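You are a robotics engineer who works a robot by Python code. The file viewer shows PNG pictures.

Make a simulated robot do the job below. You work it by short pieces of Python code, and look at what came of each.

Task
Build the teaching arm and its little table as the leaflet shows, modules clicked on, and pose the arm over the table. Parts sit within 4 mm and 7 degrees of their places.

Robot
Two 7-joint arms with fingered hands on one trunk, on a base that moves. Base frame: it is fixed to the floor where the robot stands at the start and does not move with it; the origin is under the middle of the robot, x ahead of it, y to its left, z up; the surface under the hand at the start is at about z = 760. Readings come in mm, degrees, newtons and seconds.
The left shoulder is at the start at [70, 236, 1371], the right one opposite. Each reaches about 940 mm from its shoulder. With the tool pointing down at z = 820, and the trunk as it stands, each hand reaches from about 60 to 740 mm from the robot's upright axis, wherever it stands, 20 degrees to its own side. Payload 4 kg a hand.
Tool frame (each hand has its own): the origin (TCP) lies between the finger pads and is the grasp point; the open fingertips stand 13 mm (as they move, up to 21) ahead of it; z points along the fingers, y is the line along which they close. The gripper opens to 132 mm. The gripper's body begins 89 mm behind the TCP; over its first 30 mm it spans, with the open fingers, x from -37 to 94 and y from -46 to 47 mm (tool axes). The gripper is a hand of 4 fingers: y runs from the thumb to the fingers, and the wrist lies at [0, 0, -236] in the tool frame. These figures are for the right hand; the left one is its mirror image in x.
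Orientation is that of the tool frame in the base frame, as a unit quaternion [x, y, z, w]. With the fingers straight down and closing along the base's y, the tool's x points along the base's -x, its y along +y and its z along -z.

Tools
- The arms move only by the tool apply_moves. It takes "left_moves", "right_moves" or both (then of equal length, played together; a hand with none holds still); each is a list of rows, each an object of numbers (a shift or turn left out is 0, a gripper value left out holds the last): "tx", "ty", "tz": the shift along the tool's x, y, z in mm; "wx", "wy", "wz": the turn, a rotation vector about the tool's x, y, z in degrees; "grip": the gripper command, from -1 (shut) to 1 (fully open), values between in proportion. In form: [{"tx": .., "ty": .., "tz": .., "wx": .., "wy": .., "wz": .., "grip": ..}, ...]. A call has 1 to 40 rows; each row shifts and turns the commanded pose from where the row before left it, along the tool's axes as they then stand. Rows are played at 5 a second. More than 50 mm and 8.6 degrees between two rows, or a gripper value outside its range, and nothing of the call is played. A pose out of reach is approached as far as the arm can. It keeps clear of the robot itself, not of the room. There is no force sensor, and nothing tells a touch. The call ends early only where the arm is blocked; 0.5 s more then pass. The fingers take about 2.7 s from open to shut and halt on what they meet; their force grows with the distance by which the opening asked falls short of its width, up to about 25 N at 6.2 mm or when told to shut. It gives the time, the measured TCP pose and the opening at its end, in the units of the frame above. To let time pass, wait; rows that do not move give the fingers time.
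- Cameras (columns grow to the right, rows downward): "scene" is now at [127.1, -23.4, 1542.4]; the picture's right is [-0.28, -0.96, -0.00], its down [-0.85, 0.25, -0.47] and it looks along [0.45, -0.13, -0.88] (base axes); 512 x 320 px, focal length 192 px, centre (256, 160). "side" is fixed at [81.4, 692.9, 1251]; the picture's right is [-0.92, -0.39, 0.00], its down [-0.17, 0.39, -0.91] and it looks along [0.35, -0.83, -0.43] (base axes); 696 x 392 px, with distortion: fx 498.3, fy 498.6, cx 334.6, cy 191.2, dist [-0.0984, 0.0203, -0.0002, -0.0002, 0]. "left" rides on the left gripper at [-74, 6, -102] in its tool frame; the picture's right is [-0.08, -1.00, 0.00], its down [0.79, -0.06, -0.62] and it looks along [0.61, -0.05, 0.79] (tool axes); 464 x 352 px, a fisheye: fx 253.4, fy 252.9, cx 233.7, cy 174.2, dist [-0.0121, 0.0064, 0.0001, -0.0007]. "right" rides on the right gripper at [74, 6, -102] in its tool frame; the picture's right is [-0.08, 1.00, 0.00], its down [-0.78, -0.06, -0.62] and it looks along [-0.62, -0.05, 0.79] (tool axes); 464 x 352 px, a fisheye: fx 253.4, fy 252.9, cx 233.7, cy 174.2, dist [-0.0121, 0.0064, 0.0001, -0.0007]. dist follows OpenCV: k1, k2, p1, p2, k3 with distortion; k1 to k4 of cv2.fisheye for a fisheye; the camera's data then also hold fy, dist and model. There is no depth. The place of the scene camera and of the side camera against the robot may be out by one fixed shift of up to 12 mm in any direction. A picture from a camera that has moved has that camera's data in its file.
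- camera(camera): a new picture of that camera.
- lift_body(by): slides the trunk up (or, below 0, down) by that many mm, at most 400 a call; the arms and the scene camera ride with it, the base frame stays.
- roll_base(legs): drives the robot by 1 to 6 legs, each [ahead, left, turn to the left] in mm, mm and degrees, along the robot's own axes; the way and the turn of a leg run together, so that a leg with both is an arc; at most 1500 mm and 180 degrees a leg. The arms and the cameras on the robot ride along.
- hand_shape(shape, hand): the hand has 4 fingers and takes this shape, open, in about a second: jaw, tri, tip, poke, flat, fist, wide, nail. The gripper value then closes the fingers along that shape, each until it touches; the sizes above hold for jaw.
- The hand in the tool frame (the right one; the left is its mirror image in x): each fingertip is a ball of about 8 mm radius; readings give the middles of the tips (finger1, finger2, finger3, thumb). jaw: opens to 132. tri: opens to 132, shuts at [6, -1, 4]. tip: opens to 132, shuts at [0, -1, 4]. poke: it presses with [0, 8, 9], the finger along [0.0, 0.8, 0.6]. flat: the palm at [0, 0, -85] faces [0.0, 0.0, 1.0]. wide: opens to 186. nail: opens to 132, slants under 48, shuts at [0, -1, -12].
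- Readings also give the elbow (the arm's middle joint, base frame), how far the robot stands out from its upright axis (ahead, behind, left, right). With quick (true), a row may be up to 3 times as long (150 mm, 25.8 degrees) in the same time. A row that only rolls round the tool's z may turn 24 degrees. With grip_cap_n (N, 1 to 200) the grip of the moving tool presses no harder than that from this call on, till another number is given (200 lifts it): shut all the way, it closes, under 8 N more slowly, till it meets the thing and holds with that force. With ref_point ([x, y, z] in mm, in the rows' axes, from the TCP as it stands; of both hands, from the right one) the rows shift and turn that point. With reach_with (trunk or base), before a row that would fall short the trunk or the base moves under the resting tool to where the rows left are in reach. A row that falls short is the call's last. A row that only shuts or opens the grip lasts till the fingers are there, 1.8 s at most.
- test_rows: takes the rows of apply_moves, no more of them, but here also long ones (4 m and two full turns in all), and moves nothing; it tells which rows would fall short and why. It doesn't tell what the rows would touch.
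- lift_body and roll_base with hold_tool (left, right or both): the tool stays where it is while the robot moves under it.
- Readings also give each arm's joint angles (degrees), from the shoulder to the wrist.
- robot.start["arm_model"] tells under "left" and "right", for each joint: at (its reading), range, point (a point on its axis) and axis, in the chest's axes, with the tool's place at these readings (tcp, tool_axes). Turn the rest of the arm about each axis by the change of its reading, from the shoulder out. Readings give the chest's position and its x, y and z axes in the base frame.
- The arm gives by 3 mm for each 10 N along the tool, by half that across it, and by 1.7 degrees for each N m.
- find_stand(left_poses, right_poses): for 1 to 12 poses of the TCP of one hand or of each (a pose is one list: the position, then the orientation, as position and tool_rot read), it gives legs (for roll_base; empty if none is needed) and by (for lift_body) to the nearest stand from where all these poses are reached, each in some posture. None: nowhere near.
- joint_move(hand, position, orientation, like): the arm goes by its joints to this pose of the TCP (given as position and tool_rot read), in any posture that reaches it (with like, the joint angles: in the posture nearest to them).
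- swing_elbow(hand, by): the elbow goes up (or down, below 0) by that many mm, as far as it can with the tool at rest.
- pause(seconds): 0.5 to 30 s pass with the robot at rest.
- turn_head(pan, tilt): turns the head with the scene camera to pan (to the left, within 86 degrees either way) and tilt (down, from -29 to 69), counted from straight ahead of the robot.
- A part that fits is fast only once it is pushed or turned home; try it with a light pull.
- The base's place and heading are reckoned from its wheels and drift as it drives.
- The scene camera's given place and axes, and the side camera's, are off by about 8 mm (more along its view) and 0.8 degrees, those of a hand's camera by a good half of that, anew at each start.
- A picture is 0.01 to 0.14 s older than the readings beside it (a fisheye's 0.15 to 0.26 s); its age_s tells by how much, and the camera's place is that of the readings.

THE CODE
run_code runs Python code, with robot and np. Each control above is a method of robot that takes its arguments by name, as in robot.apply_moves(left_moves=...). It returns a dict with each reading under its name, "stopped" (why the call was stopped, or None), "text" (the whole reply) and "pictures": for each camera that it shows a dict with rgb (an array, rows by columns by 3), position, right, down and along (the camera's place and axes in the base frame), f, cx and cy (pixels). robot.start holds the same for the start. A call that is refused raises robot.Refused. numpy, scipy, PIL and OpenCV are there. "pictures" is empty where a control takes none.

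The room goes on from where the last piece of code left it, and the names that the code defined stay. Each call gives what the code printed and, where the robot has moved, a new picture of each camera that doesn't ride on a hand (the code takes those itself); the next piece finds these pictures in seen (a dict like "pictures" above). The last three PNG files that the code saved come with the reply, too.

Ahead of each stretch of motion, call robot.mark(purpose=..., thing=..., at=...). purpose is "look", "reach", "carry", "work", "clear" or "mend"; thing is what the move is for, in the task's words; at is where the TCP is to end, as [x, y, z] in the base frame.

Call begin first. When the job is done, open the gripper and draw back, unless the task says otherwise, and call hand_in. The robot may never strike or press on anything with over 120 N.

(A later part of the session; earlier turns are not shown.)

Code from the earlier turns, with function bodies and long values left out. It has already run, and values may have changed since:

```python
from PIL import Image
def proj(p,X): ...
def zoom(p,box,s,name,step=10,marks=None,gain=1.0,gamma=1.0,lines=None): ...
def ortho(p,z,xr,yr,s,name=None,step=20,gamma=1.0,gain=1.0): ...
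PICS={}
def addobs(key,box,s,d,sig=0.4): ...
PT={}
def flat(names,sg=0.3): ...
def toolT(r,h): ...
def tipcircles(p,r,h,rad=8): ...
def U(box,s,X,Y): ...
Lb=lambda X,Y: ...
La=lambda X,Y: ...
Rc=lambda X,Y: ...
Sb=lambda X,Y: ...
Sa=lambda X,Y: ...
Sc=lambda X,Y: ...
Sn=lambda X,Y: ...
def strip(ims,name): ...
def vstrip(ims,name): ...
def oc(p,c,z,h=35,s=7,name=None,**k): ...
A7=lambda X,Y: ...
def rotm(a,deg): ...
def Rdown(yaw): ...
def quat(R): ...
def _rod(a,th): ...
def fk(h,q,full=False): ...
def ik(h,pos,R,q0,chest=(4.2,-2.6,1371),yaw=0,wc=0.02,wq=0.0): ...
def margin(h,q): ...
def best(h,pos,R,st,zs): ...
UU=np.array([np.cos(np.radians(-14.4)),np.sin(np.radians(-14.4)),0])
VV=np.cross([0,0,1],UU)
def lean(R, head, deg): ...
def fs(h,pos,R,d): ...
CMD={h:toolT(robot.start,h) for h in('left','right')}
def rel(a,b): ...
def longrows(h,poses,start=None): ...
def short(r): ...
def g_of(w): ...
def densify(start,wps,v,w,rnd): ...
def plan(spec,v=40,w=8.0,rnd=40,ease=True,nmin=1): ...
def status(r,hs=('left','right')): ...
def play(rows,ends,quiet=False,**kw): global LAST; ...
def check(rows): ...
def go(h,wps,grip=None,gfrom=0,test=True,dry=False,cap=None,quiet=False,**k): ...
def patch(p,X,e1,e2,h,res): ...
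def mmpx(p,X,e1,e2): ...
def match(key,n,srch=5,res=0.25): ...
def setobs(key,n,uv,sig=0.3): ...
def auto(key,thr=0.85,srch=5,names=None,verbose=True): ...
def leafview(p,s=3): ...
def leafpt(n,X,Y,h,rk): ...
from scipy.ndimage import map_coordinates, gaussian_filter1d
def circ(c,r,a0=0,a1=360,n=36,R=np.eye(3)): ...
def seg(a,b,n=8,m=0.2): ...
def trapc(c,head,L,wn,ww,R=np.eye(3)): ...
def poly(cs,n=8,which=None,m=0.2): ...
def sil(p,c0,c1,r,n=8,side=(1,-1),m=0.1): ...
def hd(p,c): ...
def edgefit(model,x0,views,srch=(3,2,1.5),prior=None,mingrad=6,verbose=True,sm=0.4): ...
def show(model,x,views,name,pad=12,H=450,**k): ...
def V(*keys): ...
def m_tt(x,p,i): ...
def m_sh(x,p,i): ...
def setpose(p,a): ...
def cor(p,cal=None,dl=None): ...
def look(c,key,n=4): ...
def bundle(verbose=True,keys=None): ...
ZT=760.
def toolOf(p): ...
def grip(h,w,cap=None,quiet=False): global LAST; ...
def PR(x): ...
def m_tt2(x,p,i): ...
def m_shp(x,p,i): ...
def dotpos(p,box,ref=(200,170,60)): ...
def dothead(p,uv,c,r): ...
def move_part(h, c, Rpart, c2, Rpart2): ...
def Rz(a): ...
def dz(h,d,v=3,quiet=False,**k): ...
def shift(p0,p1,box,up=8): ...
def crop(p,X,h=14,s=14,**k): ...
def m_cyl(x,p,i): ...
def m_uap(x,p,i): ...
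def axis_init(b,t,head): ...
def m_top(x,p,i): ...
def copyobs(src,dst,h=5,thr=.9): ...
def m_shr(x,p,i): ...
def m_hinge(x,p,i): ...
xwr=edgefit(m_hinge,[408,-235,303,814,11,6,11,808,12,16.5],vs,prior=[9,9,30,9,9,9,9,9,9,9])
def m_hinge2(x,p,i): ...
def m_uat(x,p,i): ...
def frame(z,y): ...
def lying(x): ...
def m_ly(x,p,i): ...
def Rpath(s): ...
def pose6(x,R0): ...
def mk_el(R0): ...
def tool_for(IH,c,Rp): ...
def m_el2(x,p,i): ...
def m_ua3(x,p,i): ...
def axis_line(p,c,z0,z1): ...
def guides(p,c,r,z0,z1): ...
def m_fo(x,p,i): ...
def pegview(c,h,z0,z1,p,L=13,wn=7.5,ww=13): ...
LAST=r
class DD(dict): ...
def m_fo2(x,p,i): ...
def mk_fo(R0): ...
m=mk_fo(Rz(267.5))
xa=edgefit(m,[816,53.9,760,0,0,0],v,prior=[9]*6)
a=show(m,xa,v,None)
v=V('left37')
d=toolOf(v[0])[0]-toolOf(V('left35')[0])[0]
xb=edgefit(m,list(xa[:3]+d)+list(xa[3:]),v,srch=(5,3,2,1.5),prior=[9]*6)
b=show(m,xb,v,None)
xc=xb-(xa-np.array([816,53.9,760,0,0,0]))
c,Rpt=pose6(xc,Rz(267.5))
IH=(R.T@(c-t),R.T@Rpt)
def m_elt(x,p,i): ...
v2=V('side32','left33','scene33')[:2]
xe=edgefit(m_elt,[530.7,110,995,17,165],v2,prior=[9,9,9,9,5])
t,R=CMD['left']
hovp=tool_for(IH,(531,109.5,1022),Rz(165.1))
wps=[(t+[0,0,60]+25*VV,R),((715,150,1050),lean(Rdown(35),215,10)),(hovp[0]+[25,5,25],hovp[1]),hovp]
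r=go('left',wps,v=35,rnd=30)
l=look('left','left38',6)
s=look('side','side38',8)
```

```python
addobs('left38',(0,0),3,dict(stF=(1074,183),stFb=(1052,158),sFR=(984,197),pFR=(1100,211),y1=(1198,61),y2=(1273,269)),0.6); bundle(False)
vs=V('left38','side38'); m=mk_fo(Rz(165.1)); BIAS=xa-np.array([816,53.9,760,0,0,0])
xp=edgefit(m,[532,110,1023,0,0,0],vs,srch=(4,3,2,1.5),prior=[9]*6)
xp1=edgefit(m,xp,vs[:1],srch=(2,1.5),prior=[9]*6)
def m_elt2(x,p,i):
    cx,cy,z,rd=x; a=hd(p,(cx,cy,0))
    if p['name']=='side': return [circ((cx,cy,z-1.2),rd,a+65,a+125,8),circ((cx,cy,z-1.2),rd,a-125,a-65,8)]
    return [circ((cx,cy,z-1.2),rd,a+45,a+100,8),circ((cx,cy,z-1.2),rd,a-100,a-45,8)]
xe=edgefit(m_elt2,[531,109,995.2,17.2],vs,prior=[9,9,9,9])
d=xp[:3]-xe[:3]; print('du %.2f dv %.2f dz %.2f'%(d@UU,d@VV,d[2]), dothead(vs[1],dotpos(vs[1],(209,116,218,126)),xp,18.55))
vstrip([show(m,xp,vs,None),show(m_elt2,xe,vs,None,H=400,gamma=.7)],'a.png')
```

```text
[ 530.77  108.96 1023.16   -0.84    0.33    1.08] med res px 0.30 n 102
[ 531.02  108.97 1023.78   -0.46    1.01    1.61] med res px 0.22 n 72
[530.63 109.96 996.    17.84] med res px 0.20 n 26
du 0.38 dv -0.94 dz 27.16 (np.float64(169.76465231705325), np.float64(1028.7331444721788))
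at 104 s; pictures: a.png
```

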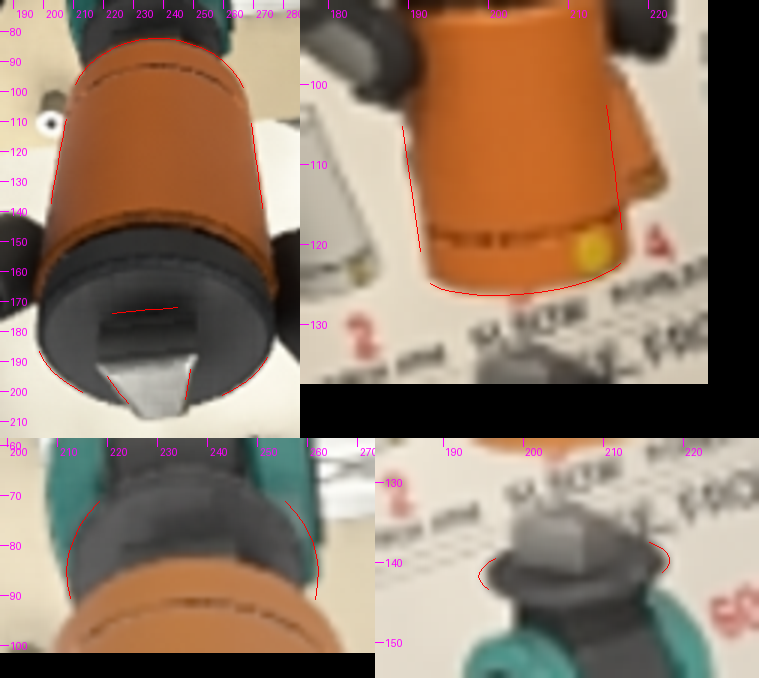

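```python
c=np.array([531,109.5,1023.2])-0.4*UU-1.0*VV
w1=move_part('left',c,rotm([0,1,0],.5)@Rz(166.4),(531,109.5,1006.8),Rz(165.1))
r=go('left',[w1],v=7,rnd=0)
l=look('left','left39',6); s=look('side','side39',8)
def edges1d(p,v,u0,u1,lo,hi):
    a=np.asarray(p['rgb'],float); us=np.arange(u0,u1,.1)
    pr=np.stack([map_coordinates(a[...,c],[np.full_like(us,v),us],order=3) for c in range(3)],-1); g=np.linalg.norm(gaussian_filter1d(pr,4,axis=0,order=1),axis=1)
    return [us[(us>a_)&(us<b_)][g[(us>a_)&(us<b_)].argmax()] for a_,b_ in(lo,hi)]
for v in(126,128,130,140,141,142): e_=edges1d(s,v,188,224,(190,199),(214,222)); print(v,e_,np.mean(e_))
print(proj(s,[[531,109.5,z] for z in(994,1000,1010,1014)]))
strip([zoom(l,(190,50,290,130),9,None,gamma=.6),zoom(s,(180,105,235,160),13,None,lines=guides(s,(531,109.5),22,960,1090))],'b.png')
```

```text
left pos [ 533.   109.6 1054.2] err [ 0.08 -0.85  0.72] [-0.33  0.18 -0.17] w 32.5 q [ 132.   22. -118.  121.  -66.   37. -116.]
t 105.7 chest [143.0, -0.3, 1251.2] stopped None
126 [np.float64(191.6999999999998), np.float64(217.59999999999832)] 204.64999999999907
128 [np.float64(191.79999999999978), np.float64(217.39999999999833)] 204.59999999999906
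130 [np.float64(192.29999999999976), np.float64(217.9999999999983)] 205.149999999999
140 [np.float64(195.79999999999956), np.float64(218.0999999999983)] 206.9499999999989
141 [np.float64(195.49999999999957), np.float64(217.7999999999983)] 206.64999999999895
142 [np.float64(195.49999999999957), np.float64(216.89999999999836)] 206.19999999999897
[[206.48 141.11]
 [206.03 137.38]
 [205.28 131.1 ]
 [204.98 128.57]]
at 106 s; pictures: scene, side, b.png
```

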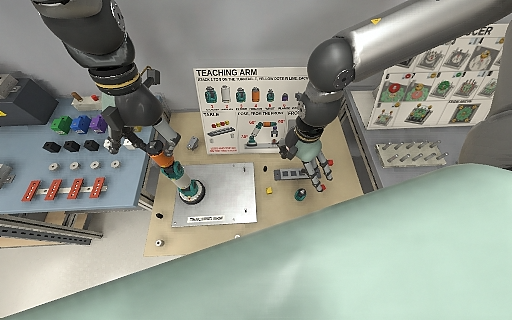

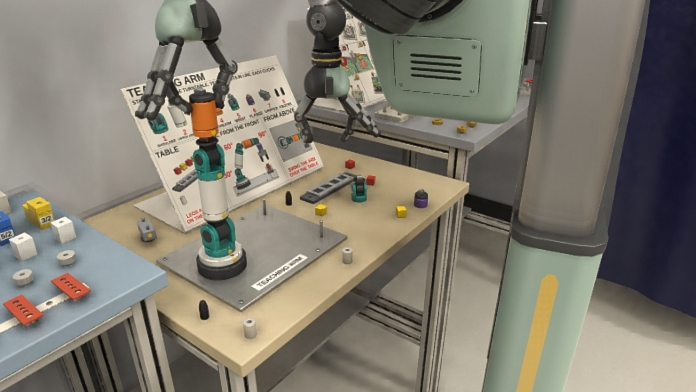

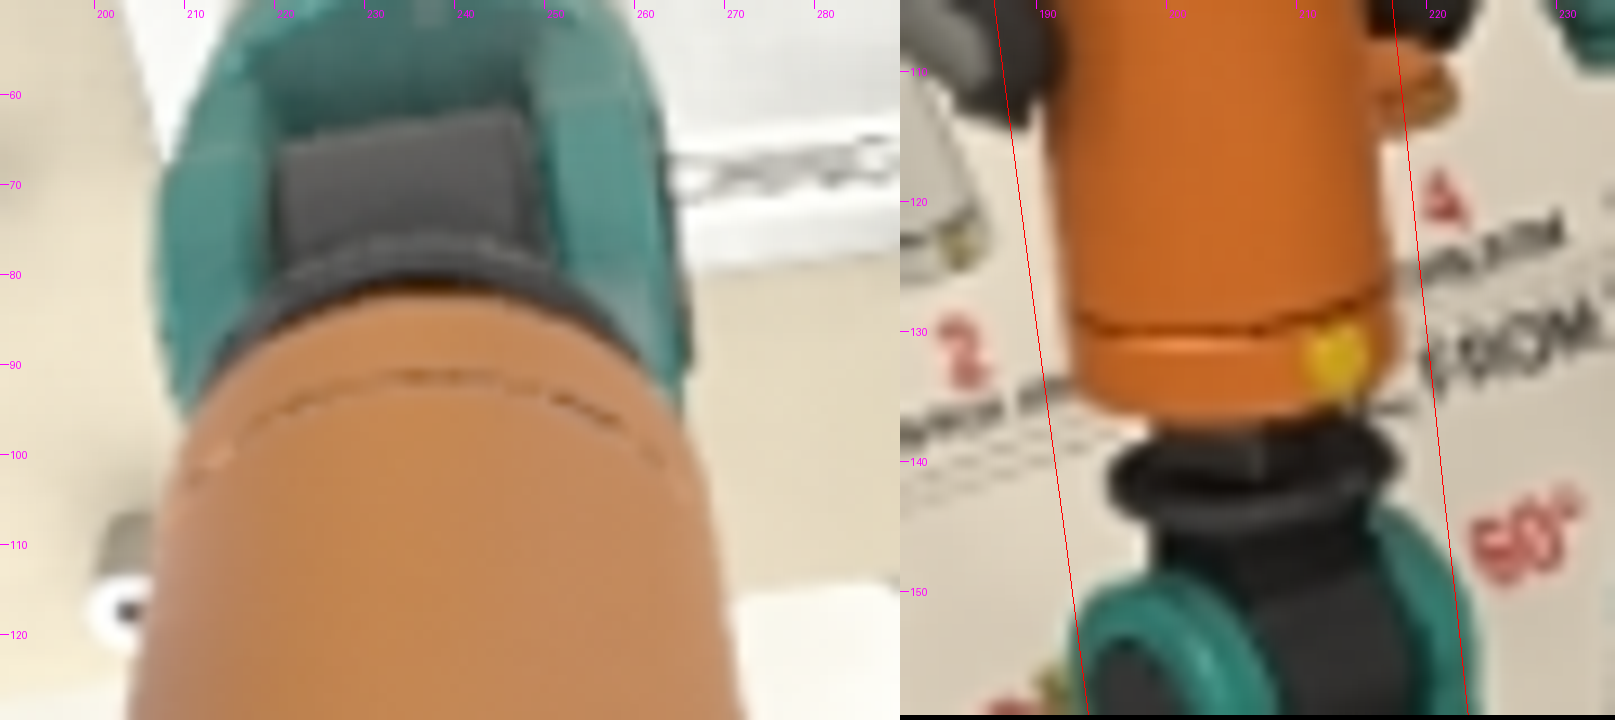

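```python
t,R=CMD['left']; d=-0.6*UU+0.3*VV
r=go('left',[(t+d+[0,0,-1.5],R),(t+d+[0,0,-9],R)],v=3,rnd=0,ease=False)
l=look('left','left40',6); s=look('side','side40',8)
print(shift(PICS['left39'],l,(205,130,270,205)))
strip([zoom(l,(190,50,290,130),9,None,gamma=.6),zoom(s,(180,105,235,160),13,None,lines=guides(s,(531,109.5),22,960,1090))],'b.png')
```

```text
left pos [ 532.4  111.8 1046.6] err [-0.02  0.91  2.12] [-0.33  0.18 -0.17] w 32.5 q [ 131.   22. -118.  121.  -66.   36. -115.]
t 106.7 chest [143.1, -0.2, 1251.2] stopped None
(array([ 0.  , -0.25]), 0.985)
at 107 s; pictures: scene, side, b.png
```

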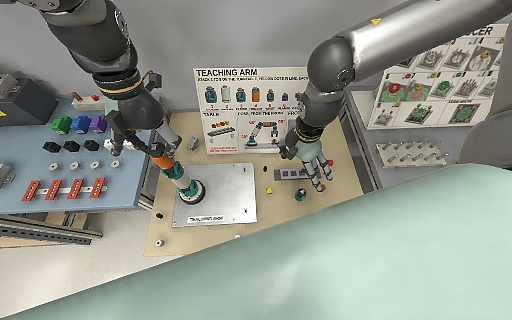

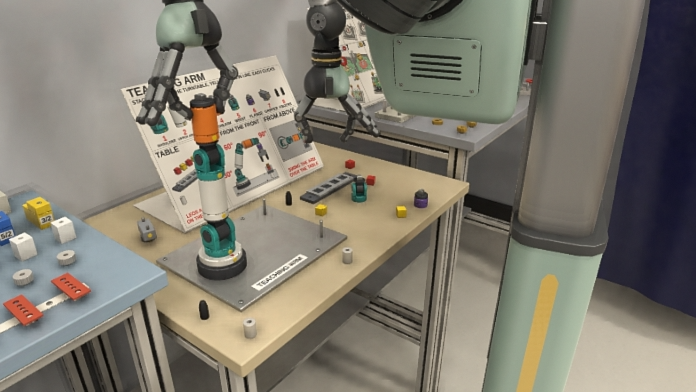

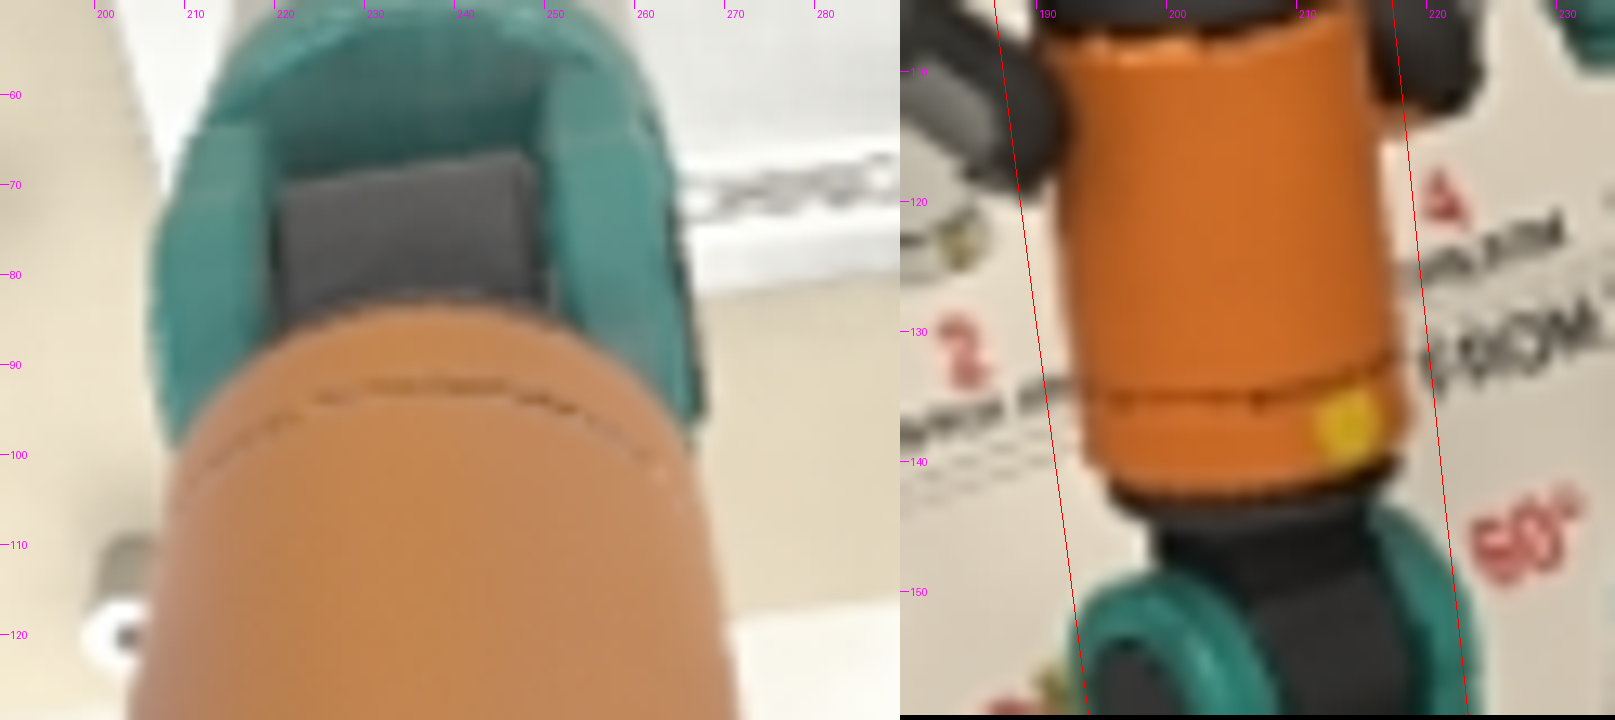

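```python
def press_pull(h,n,name,down,up,box,inbox,v=2.5):
    t,R=CMD[h]; s0=look('side','side%d'%n,6); p0=look(h,h+'%d'%n,3)
    robot.mark(purpose='work',thing='press the %s home'%name,at=[float(t[0]),float(t[1]),float(t[2]-down)])
    dz(h,-down,v=v); s1=look('side','side%d'%(n+1),6); p1=look(h,h+'%d'%(n+1),3)
    print('press: part',shift(s0,s1,box),'in hand',shift(p0,p1,inbox))
    robot.mark(purpose='work',thing='light pull on the '+name,at=[float(t[0]),float(t[1]),float(t[2]-down+up)])
    dz(h,up,v=4); s2=look('side','side%d'%(n+2),6); p2=look(h,h+'%d'%(n+2),3)
    print('pull: part',shift(s1,s2,box),'in hand',shift(p1,p2,inbox))
    return (s0,s1,s2),(p0,p1,p2)
ss,pp=press_pull('left',41,'forearm',7.5,6.8,(196,128,218,143),(205,130,270,205))
strip([zoom(s,(180,90,235,190),9,None,lines=guides(s,(531,109.5),24,900,1090)) for s in ss],'b.png')
```

```text
left pos [ 532.8  111.3 1043.4] err [0.38 0.41 6.42] [-0.33  0.18 -0.17] w 33.2 q [ 131.   22. -119.  121.  -66.   35. -115.]
t 107.6 chest [142.7, 0.7, 1252.0] stopped None
press: part (array([-0.25,  1.12]), 0.914) in hand (array([-0.25,  2.25]), 0.98)
left pos [ 532.4  110.8 1043.4] err [-0.02 -0.09 -0.38] [-0.33  0.18 -0.17] w 33.1 q [ 131.   22. -118.  121.  -66.   36. -115.]
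t 108.3 chest [143.8, 0.8, 1250.9] stopped None
pull: part (array([0., 0.]), 0.959) in hand (array([ 0.25, -0.88]), 0.993)
at 108 s; pictures: scene, side, b.png
```

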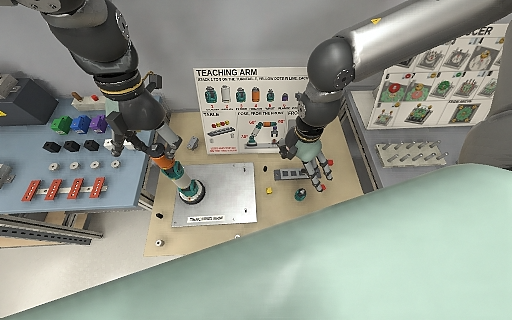

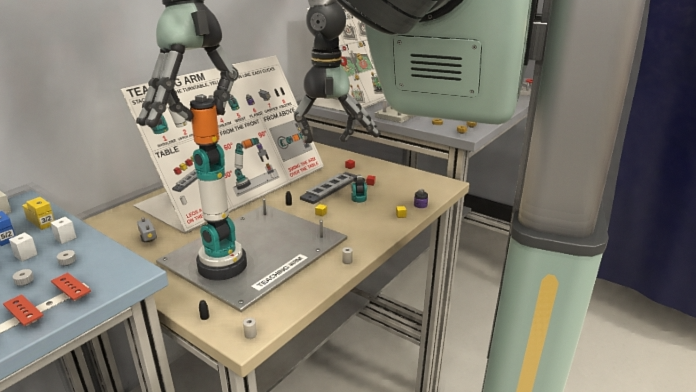

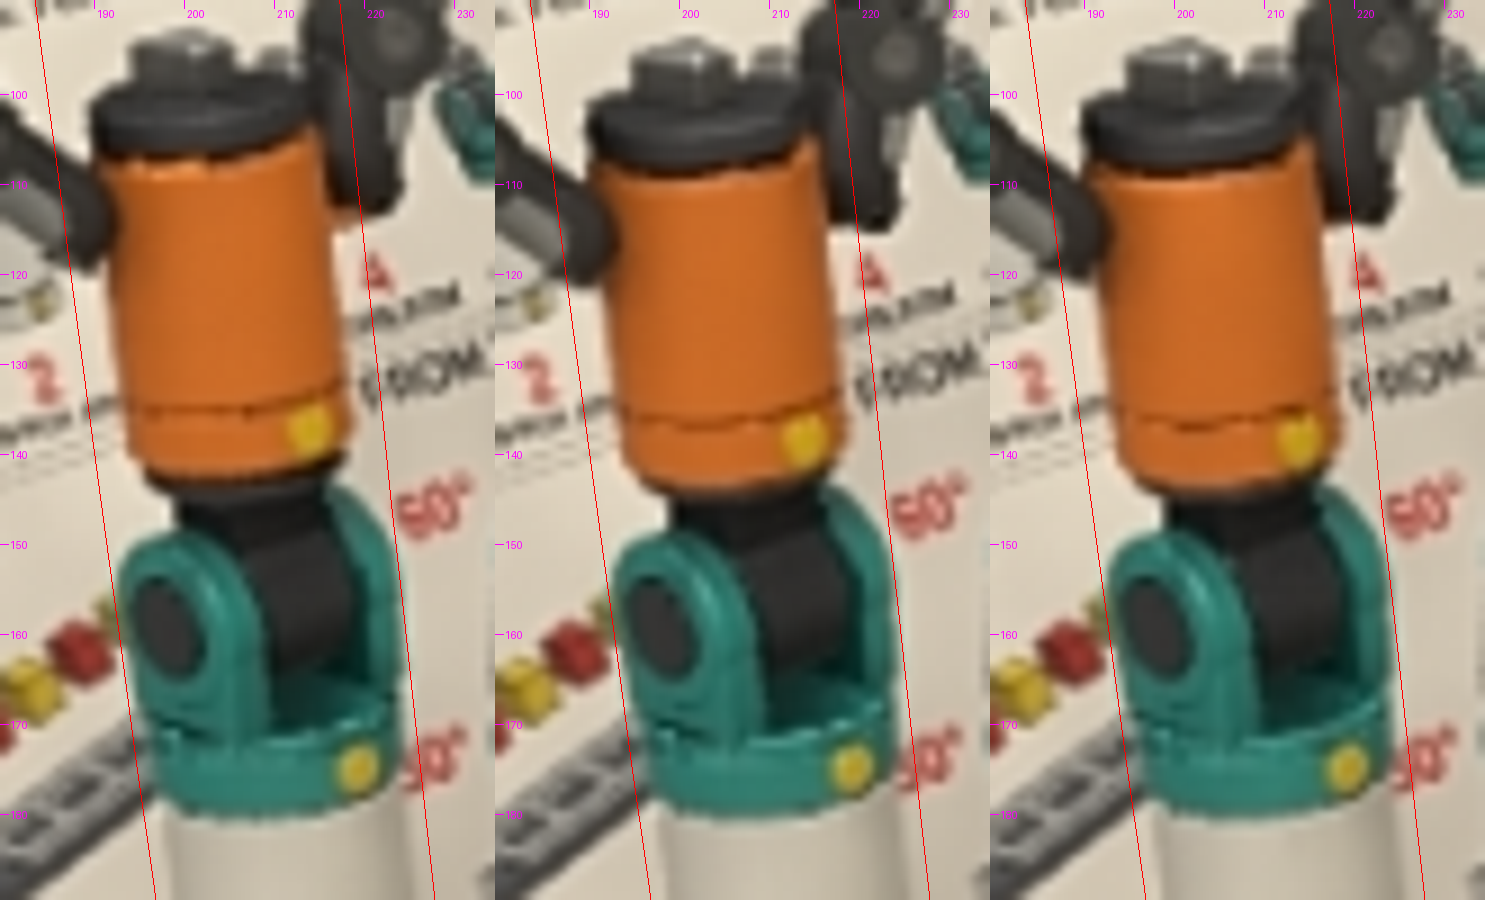

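```python
p=cor(PICS['right33'])
vs=V('right0','right1','right33','right32'); xwr=edgefit(m_hinge,xwr,vs,prior=[9,9,30,9,9,9,9,9,9,9]); a=show(m_hinge,xwr,vs,None,H=380)
def m_fl(x,p,i):
    cx,cy,h,zp,L,wn,ww,zd,rd,rb=x; a=hd(p,(cx,cy,0))
    if p['name']=='side': return [circ((cx,cy,ZT+.5),rb,a-70,a+70,14)]+sil(p,(cx,cy,ZT+2),(cx,cy,ZT+18),rb,6)
    return [circ((cx,cy,ZT+.5),rb,a-55,a+55,12)]+sil(p,(cx,cy,ZT+2),(cx,cy,ZT+18),rb,6)+[circ((cx,cy,zd),rd,a+100,a+135,5),circ((cx,cy,zd),rd,a-135,a-100,5)]+poly(trapc((cx,cy,zp),h,L,wn,ww),n=5)
vs=V('right8','right32','right33','side38'); xfl=edgefit(m_fl,[276,-256,262,796,9,5,9,789,12.5,14],vs,prior=[9,9,30,9,9,9,9,9,9,9]); b=show(m_fl,xfl,vs,None,H=380); vstrip([a,b],'a.png')
ch=np.array(LAST['chest position']); q=np.array(LAST['right_joint angles'])
for up in(0,60,120,180):
    o=[]
    for pos,yw in(((408.7,-235,790),120),((531,110,1085),-15),((276,-256,778),82),((276,-256,860),82),((531,110,1125),-15)):
        b=max((lambda r:margin('right',r[0]) if r[1]<2 else -r[1])(ik('right',pos,Rdown(yw),q0,ch+[0,0,up])) for q0 in([80,60,-120,120,-55,-20,0],[110,10,-112,100,-61,26,100],[30,85,-70,130,-30,-40,-60]))
        o.append(round(b))
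    print(up,o)
```

```text
[ 408.65 -235.02  300.43  816.09   11.03    5.42   11.26  806.47   13.11   17.1 ] med res px 0.18 n 224
[ 276.25 -257.28  250.62  796.71    9.22    3.78    9.62  786.97   13.94   14.43] med res px 0.19 n 181
0 [5, 18, -26, -61, 19]
60 [15, 17, 6, -40, 18]
120 [25, 15, 16, 2, 16]
180 [32, 14, 28, 12, 15]
at 108 s; pictures: a.png
```

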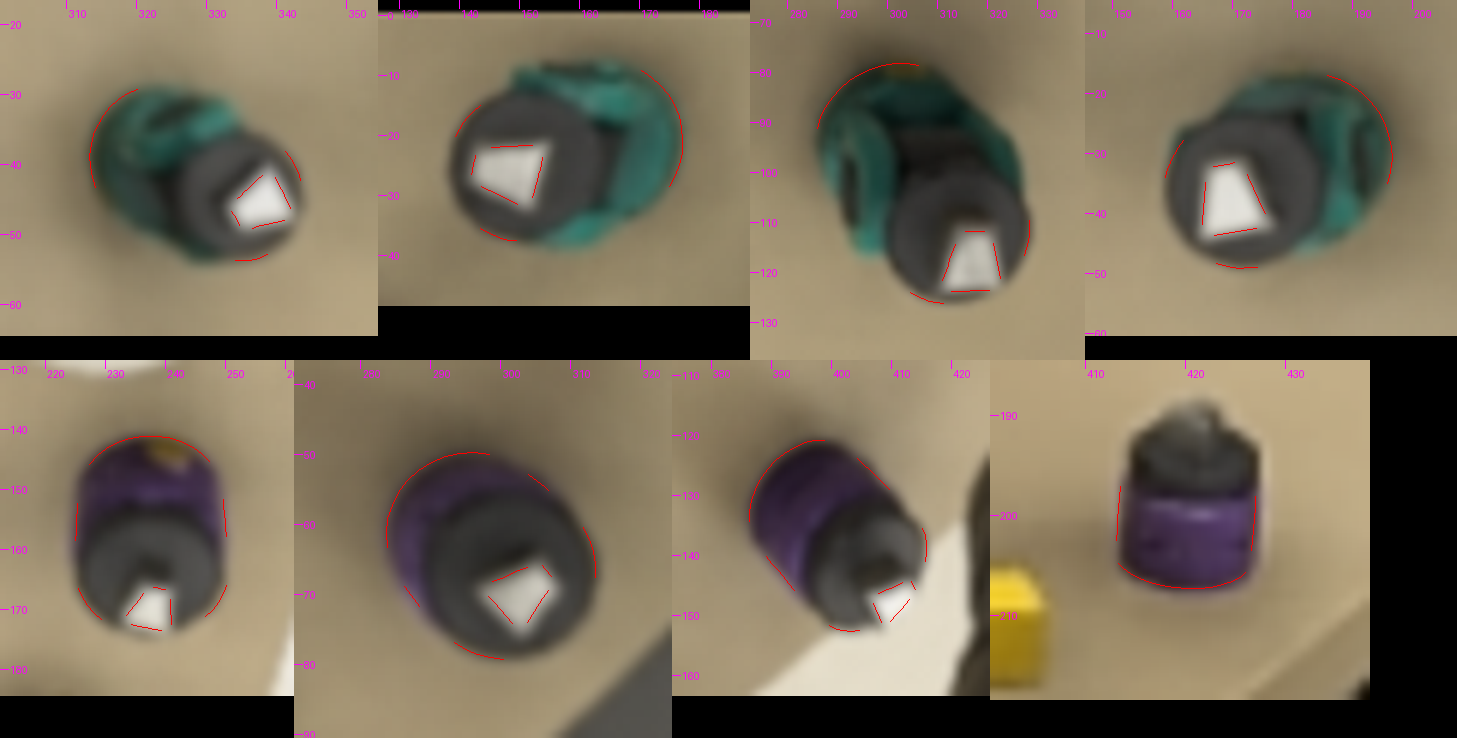

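```python
robot.mark(purpose='clear',thing='forearm module',at=[615,370,1130])
r=grip('left',56,quiet=True); t,R=CMD['left']
r=go('left',[(t+[3,0,50],R),((615,370,1130),Rdown(62))],v=40,rnd=25)
robot.mark(purpose='reach',thing='wrist module',at=[408.7,-235,791])
r=robot.lift_body(by=170,hold_tool='both'); LAST=r; status(r)
r=go('right',[((408.7,-235,870),Rdown(120.4)),((408.7,-235,845),Rdown(120.4))],v=35,grip=52,rnd=20)
p=look('right','right44',4); s=look('side','side44',8); l=look('left','left44',6); auto('right44'); auto('left44',.85,6); bundle(False)
p=cor(PICS['right44']); t,R=toolOf(p); e=t-CMD['right'][0]; print(e)
x2=edgefit(m_hinge2,[408.65,-235,300.4,816,11,5.4,11.3,807.5,13,17.1],[p],prior=[9,9,9,.1,9,9,9,9,9,9])
strip([show(m_hinge2,x2,[p],None,H=600),zoom(s,(175,80,255,290),4,None,lines=guides(s,(531,109.5),27,800,1090))],'a.png')
l=cor(PICS['left44']); zoom(l,(0,0,464,352),3,'b.png',step=20,marks=proj(l,list(PT.values())))
```

```text
left pos [ 616.3  369.8 1128.3] err [ 1.3 -0.2 -1.7] [-0.47  0.12  0.1 ] w 55.3 q [ 150.   52. -138.  107.  -84.   33.  -76.]
t 114.1 chest [145.1, 0.8, 1250.1] stopped None
left pos [ 616.6  369.9 1127.4] err [ 1.6 -0.1 -2.6] [-0.47  0.12  0.1 ] w 55.3 q [ 132.   56. -143.  112.  -66.   14.  -69.]
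right pos [ 476.7 -214.2  902.3] err [-3.6  0.8 -2.7] [ 0.38 -0.49 -0.16] w 55.4 q [  86.   42. -132.  122.  -51.  -25.  -47.]
t 117.2 chest [144.6, 0.7, 1421.1] stopped None
right pos [ 406.5 -233.4  840.8] err [-2.2  1.6 -4.2] [ 0.14 -0.21 -0.15] w 52.4 q [  65.   51. -123.  121.  -48.  -39.  -61.]
t 118.4 chest [144.7, 0.6, 1421.1] stopped None
right44 k1(0.96 1.4,0.1) k2(0.95 1.6,0.2) hL(0.98 1.3,-0.3)
left44 k1(0.92 1.4,-1.2) k2(0.92 0.9,-1.1) k3(0.89 0.0,-2.0) k4(0.87 1.0,-1.3) legM(0.94 1.6,0.4) Lgr(0.86 -3.0,1.9) Lfo(0.95 -3.9,2.1) Lcu(0.95 -2.3,2.1)
[-3.8   0.84 -4.01]
[ 409.5  -235.57  300.97  816.     12.07    7.2    10.11  807.38   12.99   16.45] med res px 0.11 n 60
at 118 s; pictures: scene, side, a.png, b.png
```

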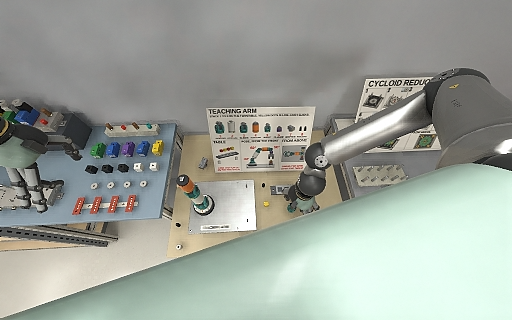

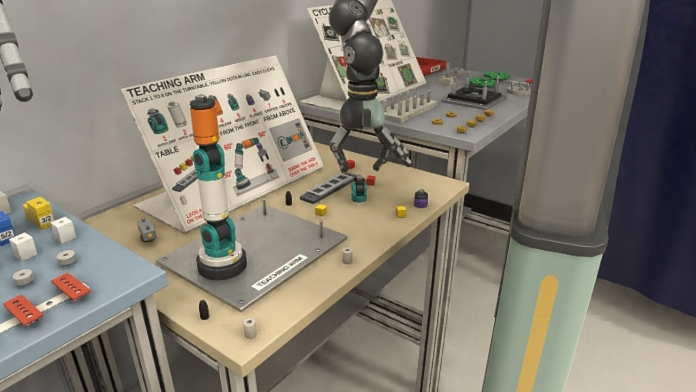

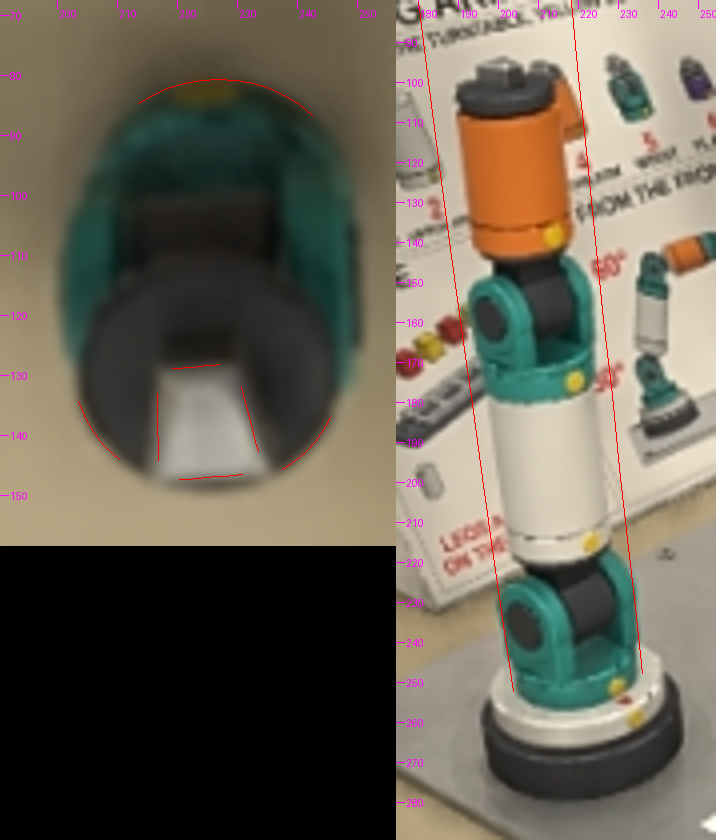

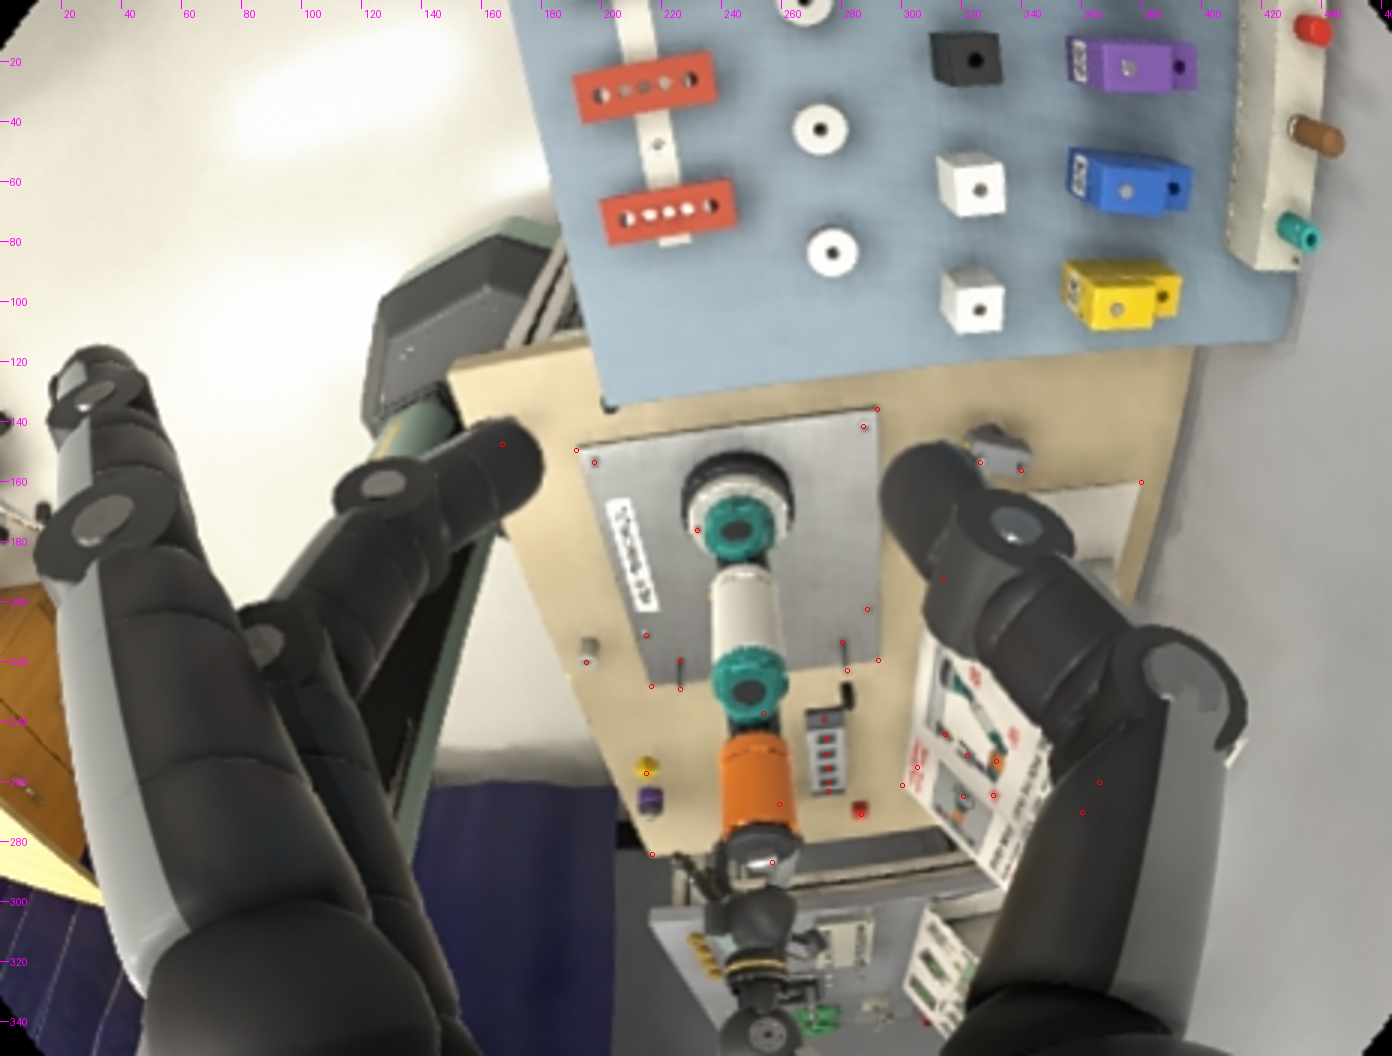

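```python
CMD['right']=(CMD['right'][0]+e*[.9,.9,.85],CMD['right'][1])
r=go('right',[((409.2,-235.3,789.5),Rdown(120.6))],v=22,grip=48); print(r['right_fingertips'])
p=look('right','right45',6); s=look('side','side45',6); auto('right45'); bundle(False); p=cor(PICS['right45'])
x3=edgefit(m_hinge2,[409,-235.2,300.6,816,11.5,6,11.3,807.5,13,16.8],[cor(PICS['right44']),p],prior=[9,9,9,2,9,9,9,2,9,9])
t,R=toolOf(p); print(t,R.T@(np.array([x3[0],x3[1],785])-t))
strip([zoom(p,(130,80,340,230),5,None,lines=tipcircles(p,r,'right')+[proj(p,a) for a,b in m_hinge2(x3,p,1)],gamma=.8),zoom(s,(335,150,395,215),11,None)],'a.png')
```

```text
right pos [ 410.9 -233.8  789.1] err [ 1.7  1.5 -0.4] [ 0.3  -0.17 -0.35] w 48.3 q [  60.   47. -124.  112.  -40.  -38.  -68.]
t 119.7 chest [144.2, 0.5, 1421.1] stopped None
[[23.0, 99.3, -10.0], [0.5, 32.1, 5.3], [-22.8, 102.2, -11.0], [0.1, -32.4, 2.4]]
right45 k1(0.95 1.4,0.7) k2(0.93 1.4,0.8) hL(0.94 1.1,0.9)
[ 409.39 -235.36  301.15  815.52   12.04    7.23   10.07  807.18   12.96   16.66] med res px 0.11 n 96
[ 410.28 -234.76  788.83] [0.08 1.09 3.82]
at 120 s; pictures: scene, side, a.png
```

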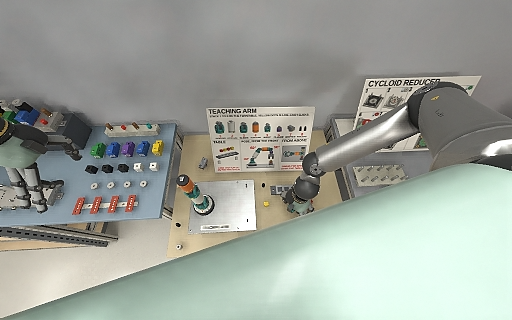

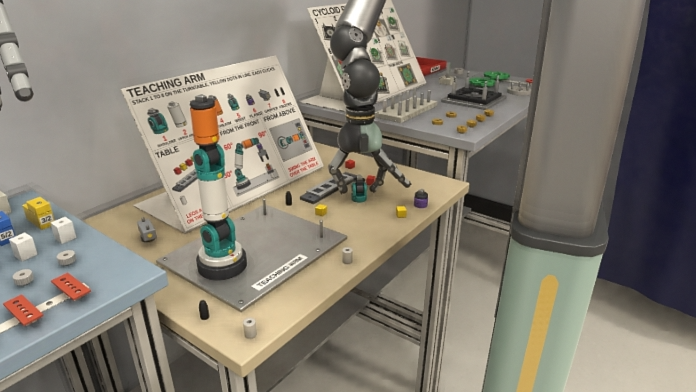

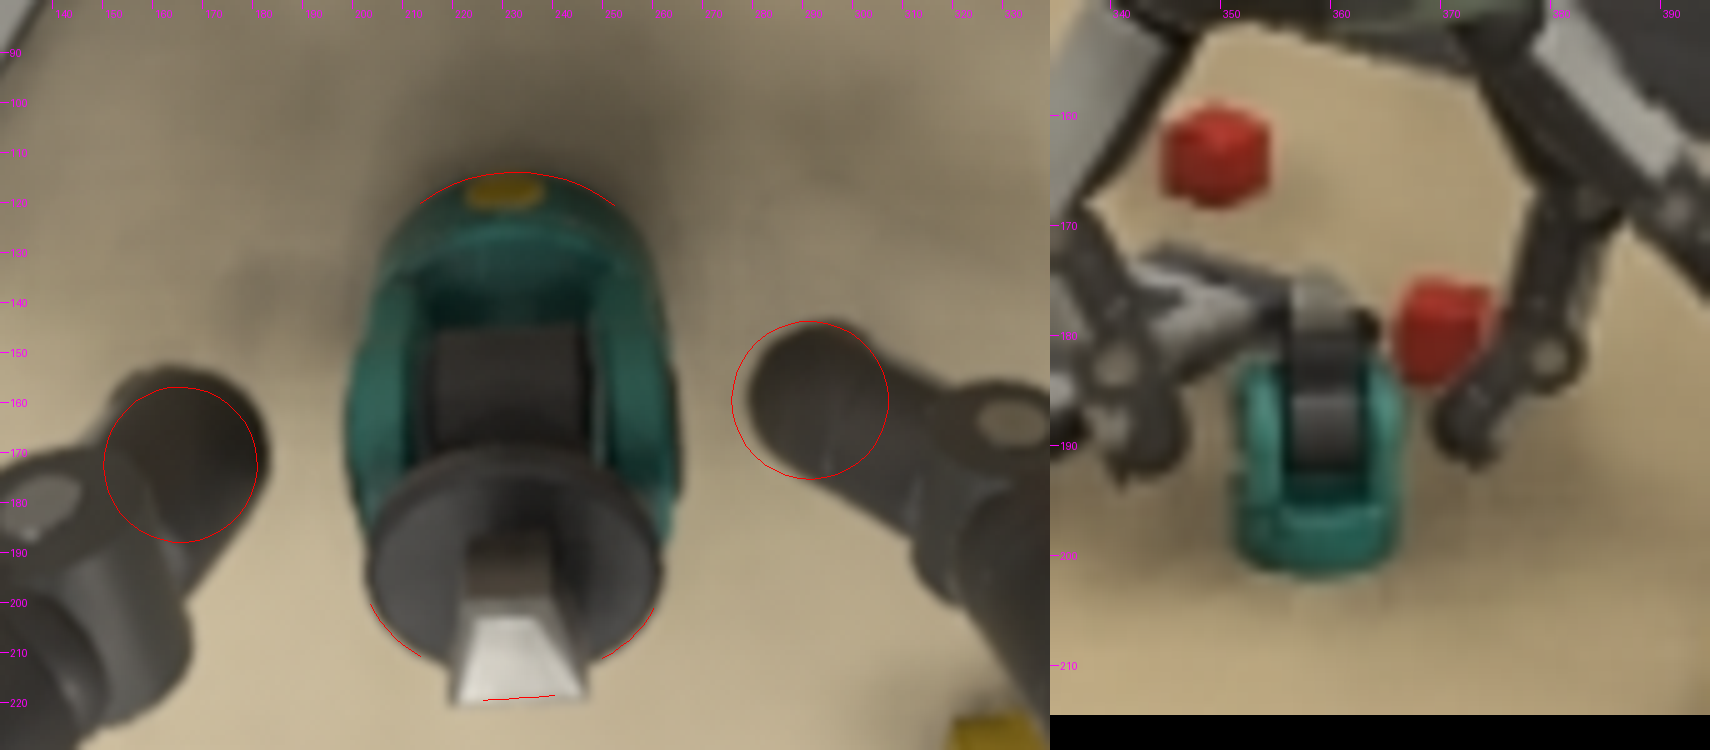

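```python
r=grip('right',23,cap=15)
robot.mark(purpose='carry',thing='wrist module',at=[531,109.5,1084])
t,R=CMD['right']; r=go('right',[(t+[3,3,45],R)],v=15); print(r['right_fingertips'])
p=look('right','right46',6); auto('right46'); bundle(False)
def mk_hg(R0,g):
    def m(x,p,i):
        c,R=pose6(x,R0); z=R[:,2]; d=R.T@(p['position']-c); a=np.degrees(np.arctan2(d[1],d[0]))
        if p['name']!='right':
            o=[circ(c+z*.4,g['rb'],a-70,a+70,14,R)]+sil(p,c+z*1.5,c+z*9,g['rb'],4)
            return o
        return [circ(c+z*.6,g['rb'],a-55,a+55,18,R),circ(c+z*g['zd'],g['rd'],a+95,a+140,10,R),circ(c+z*g['zd'],g['rd'],a-140,a-95,10,R)]+poly(trapc(c+z*g['zp'],0,g['L'],g['wn'],g['ww'],R),which=[2],n=8,m=.1)+poly(trapc(c+z*g['zp'],0,g['L2'],g['wn2'],g['ww2'],R),which=[0,1,3],n=6,m=.15)
    return m
GW=dict(rb=16.66,zd=47.2,rd=12.96,zp=55.5,L=12.04,wn=7,ww=10.5,L2=9.4,wn2=4.6,ww2=9.6)
m=mk_hg(Rz(300.8),GW); ref=np.array([409.39,-235.36,760,0,0,0])
v=V('right45'); xa=edgefit(m,ref,v,prior=[9]*6); a=show(m,xa,v,None,H=600)
v=V('right46'); d=toolOf(v[0])[0]-toolOf(V('right45')[0])[0]
xb=edgefit(m,list(xa[:3]+d)+list(xa[3:]),v,srch=(5,3,2,1.5),prior=[9]*6); b=show(m,xb,v,None,H=600); strip([a,b],'a.png')
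xc=xb-(xa-ref); c,Rpt=pose6(xc,Rz(300.8)); t,R=toolOf(v[0]); IH=(R.T@(c-t),R.T@Rpt); print(xc,IH[0])
def m_fot(x,p,i):
    cx,cy,z,r=x; a=hd(p,(cx,cy,0))
    return sil(p,(cx,cy,z-50),(cx,cy,z-9),r,10)+[circ((cx,cy,z-.7),17.9,a+90,a+125,5),circ((cx,cy,z-.7),17.9,a-125,a-90,5)]+[circ((cx,cy,z-6),r-.3,a-50,a+50,8)]
v2=V('side44','left44'); xt=edgefit(m_fot,[531,109.5,1055,18.5],v2,prior=[9]*4); show(m_fot,xt,v2,'b.png')
```

```text
right pos [ 410.5 -234.2  789.5] err [1.3 1.1 0. ] [ 0.14 -0.21 -0.35] w 27.4 q [  60.   48. -124.  112.  -39.  -38.  -68.]
t 121.2 chest [144.2, 0.4, 1421.1] stopped None
[[22.9, 90.6, -2.5], [0.5, 19.3, 3.9], [-23.3, 90.1, -2.5], [-0.1, -22.8, 3.5]]
right pos [ 412.3 -232.4  834.4] err [ 0.1 -0.1 -0.1] [ 0.4  -0.23 -0.44] w 27.1 q [  64.   50. -122.  120.  -48.  -38.  -62.]
t 122.5 chest [144.1, 0.4, 1421.1] stopped None
[[22.3, 87.5, -0.3], [0.5, 19.3, 3.9], [-23.2, 83.1, 2.6], [-0.1, -22.8, 3.5]]
right46 k1(0.93 2.4,3.0) k2(0.93 2.3,2.3) hL(0.98 2.5,3.7)
[ 409.03 -235.02  758.91   -1.47   -0.55   -0.53] med res px 0.12 n 64
[ 411.55 -233.25  802.96   -2.31   -0.57   -0.58] med res px 0.19 n 64
[ 411.91 -233.6   804.06   -0.84   -0.03   -0.05] [ 0.08 -0.54 28.64]
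[ 531.81  108.48 1054.51   18.56] med res px 0.21 n 72
at 123 s; pictures: scene, side, a.png, b.png
```

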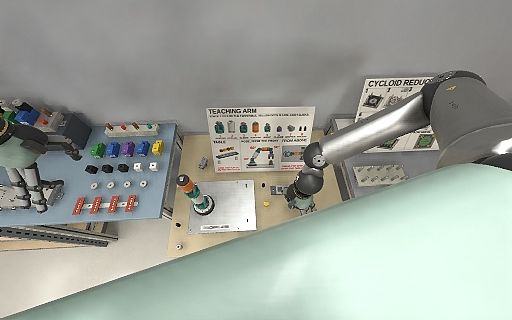

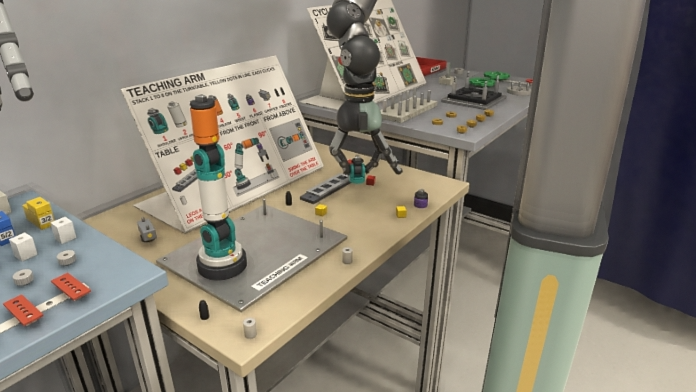

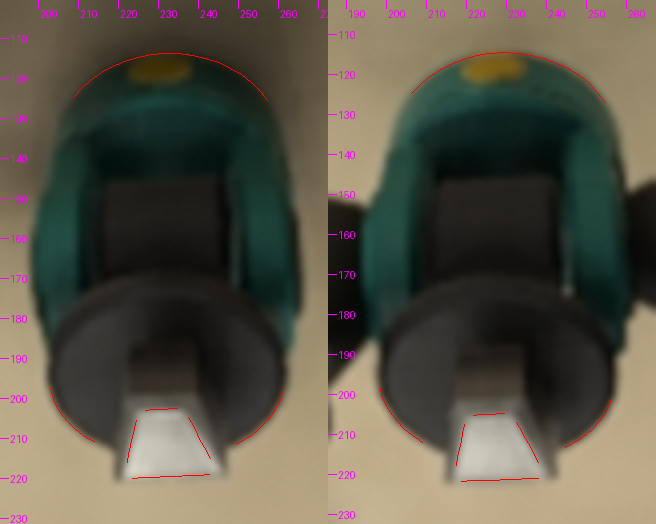

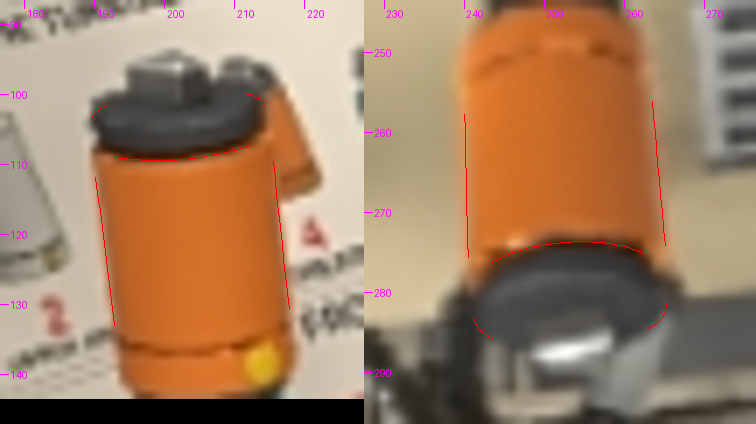

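```python
tt,Rt=tool_for(IH,(531.3,109.2,1073),Rz(165.1)); print(tt, np.degrees(np.arctan2(Rt[1,1],Rt[0,1]))-90)
robot.mark(purpose='carry',thing='wrist module onto the forearm',at=[float(v) for v in tt-[0,0,18]])
wps=[((420,-215,930),Rdown(100)),((470,-70,1100),Rdown(30)),(tt+[-6,-25,22],Rt),(tt,Rt)]
go('right',wps,v=40,w=8,dry=True)
r=go('right',wps,v=40,w=8)
pr=look('right','right47',4); ps=look('side','side47',6); pl=look('left','left47',4)
print(copyobs('left44','left47')); auto('right47'); bundle(False)
pr,ps,pl=V('right47','side47','left47')
Image.fromarray(np.asarray(pr['rgb'],np.uint8)).resize((928,704),Image.BICUBIC).save('a.png')
strip([crop(ps,(531,109,1075),45,7),crop(pl,(531,109,1075),45,7)],'b.png')
```

```text
[ 531.18  110.12 1101.63] -15.48326951488842
19 every row is in reach
right pos [ 532.1  107.7 1104.9] err [ 0.92 -2.42  3.27] [ 0.68 -0.45 -0.03] w 27.1 q [ 107.   -7. -107.  102.  -69.   12.  124.]
t 126.9 chest [144.3, 2.7, 1421.9] stopped None
8
right47 k1(0.97 2.5,0.5) k2(0.96 2.9,0.3) k3(0.96 2.6,0.8) k4(0.95 3.0,0.8) hL(0.97 2.5,0.7) Lsw(0.90 -3.2,2.5) L90(0.92 -1.8,2.2) Lgr(0.97 -2.2,2.2) Lfo(0.98 -2.0,2.3) Llg(0.93 -0.7,2.9) Lcu(0.99 -2.3,2.6)
at 127 s; pictures: scene, side, a.png, b.png
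```

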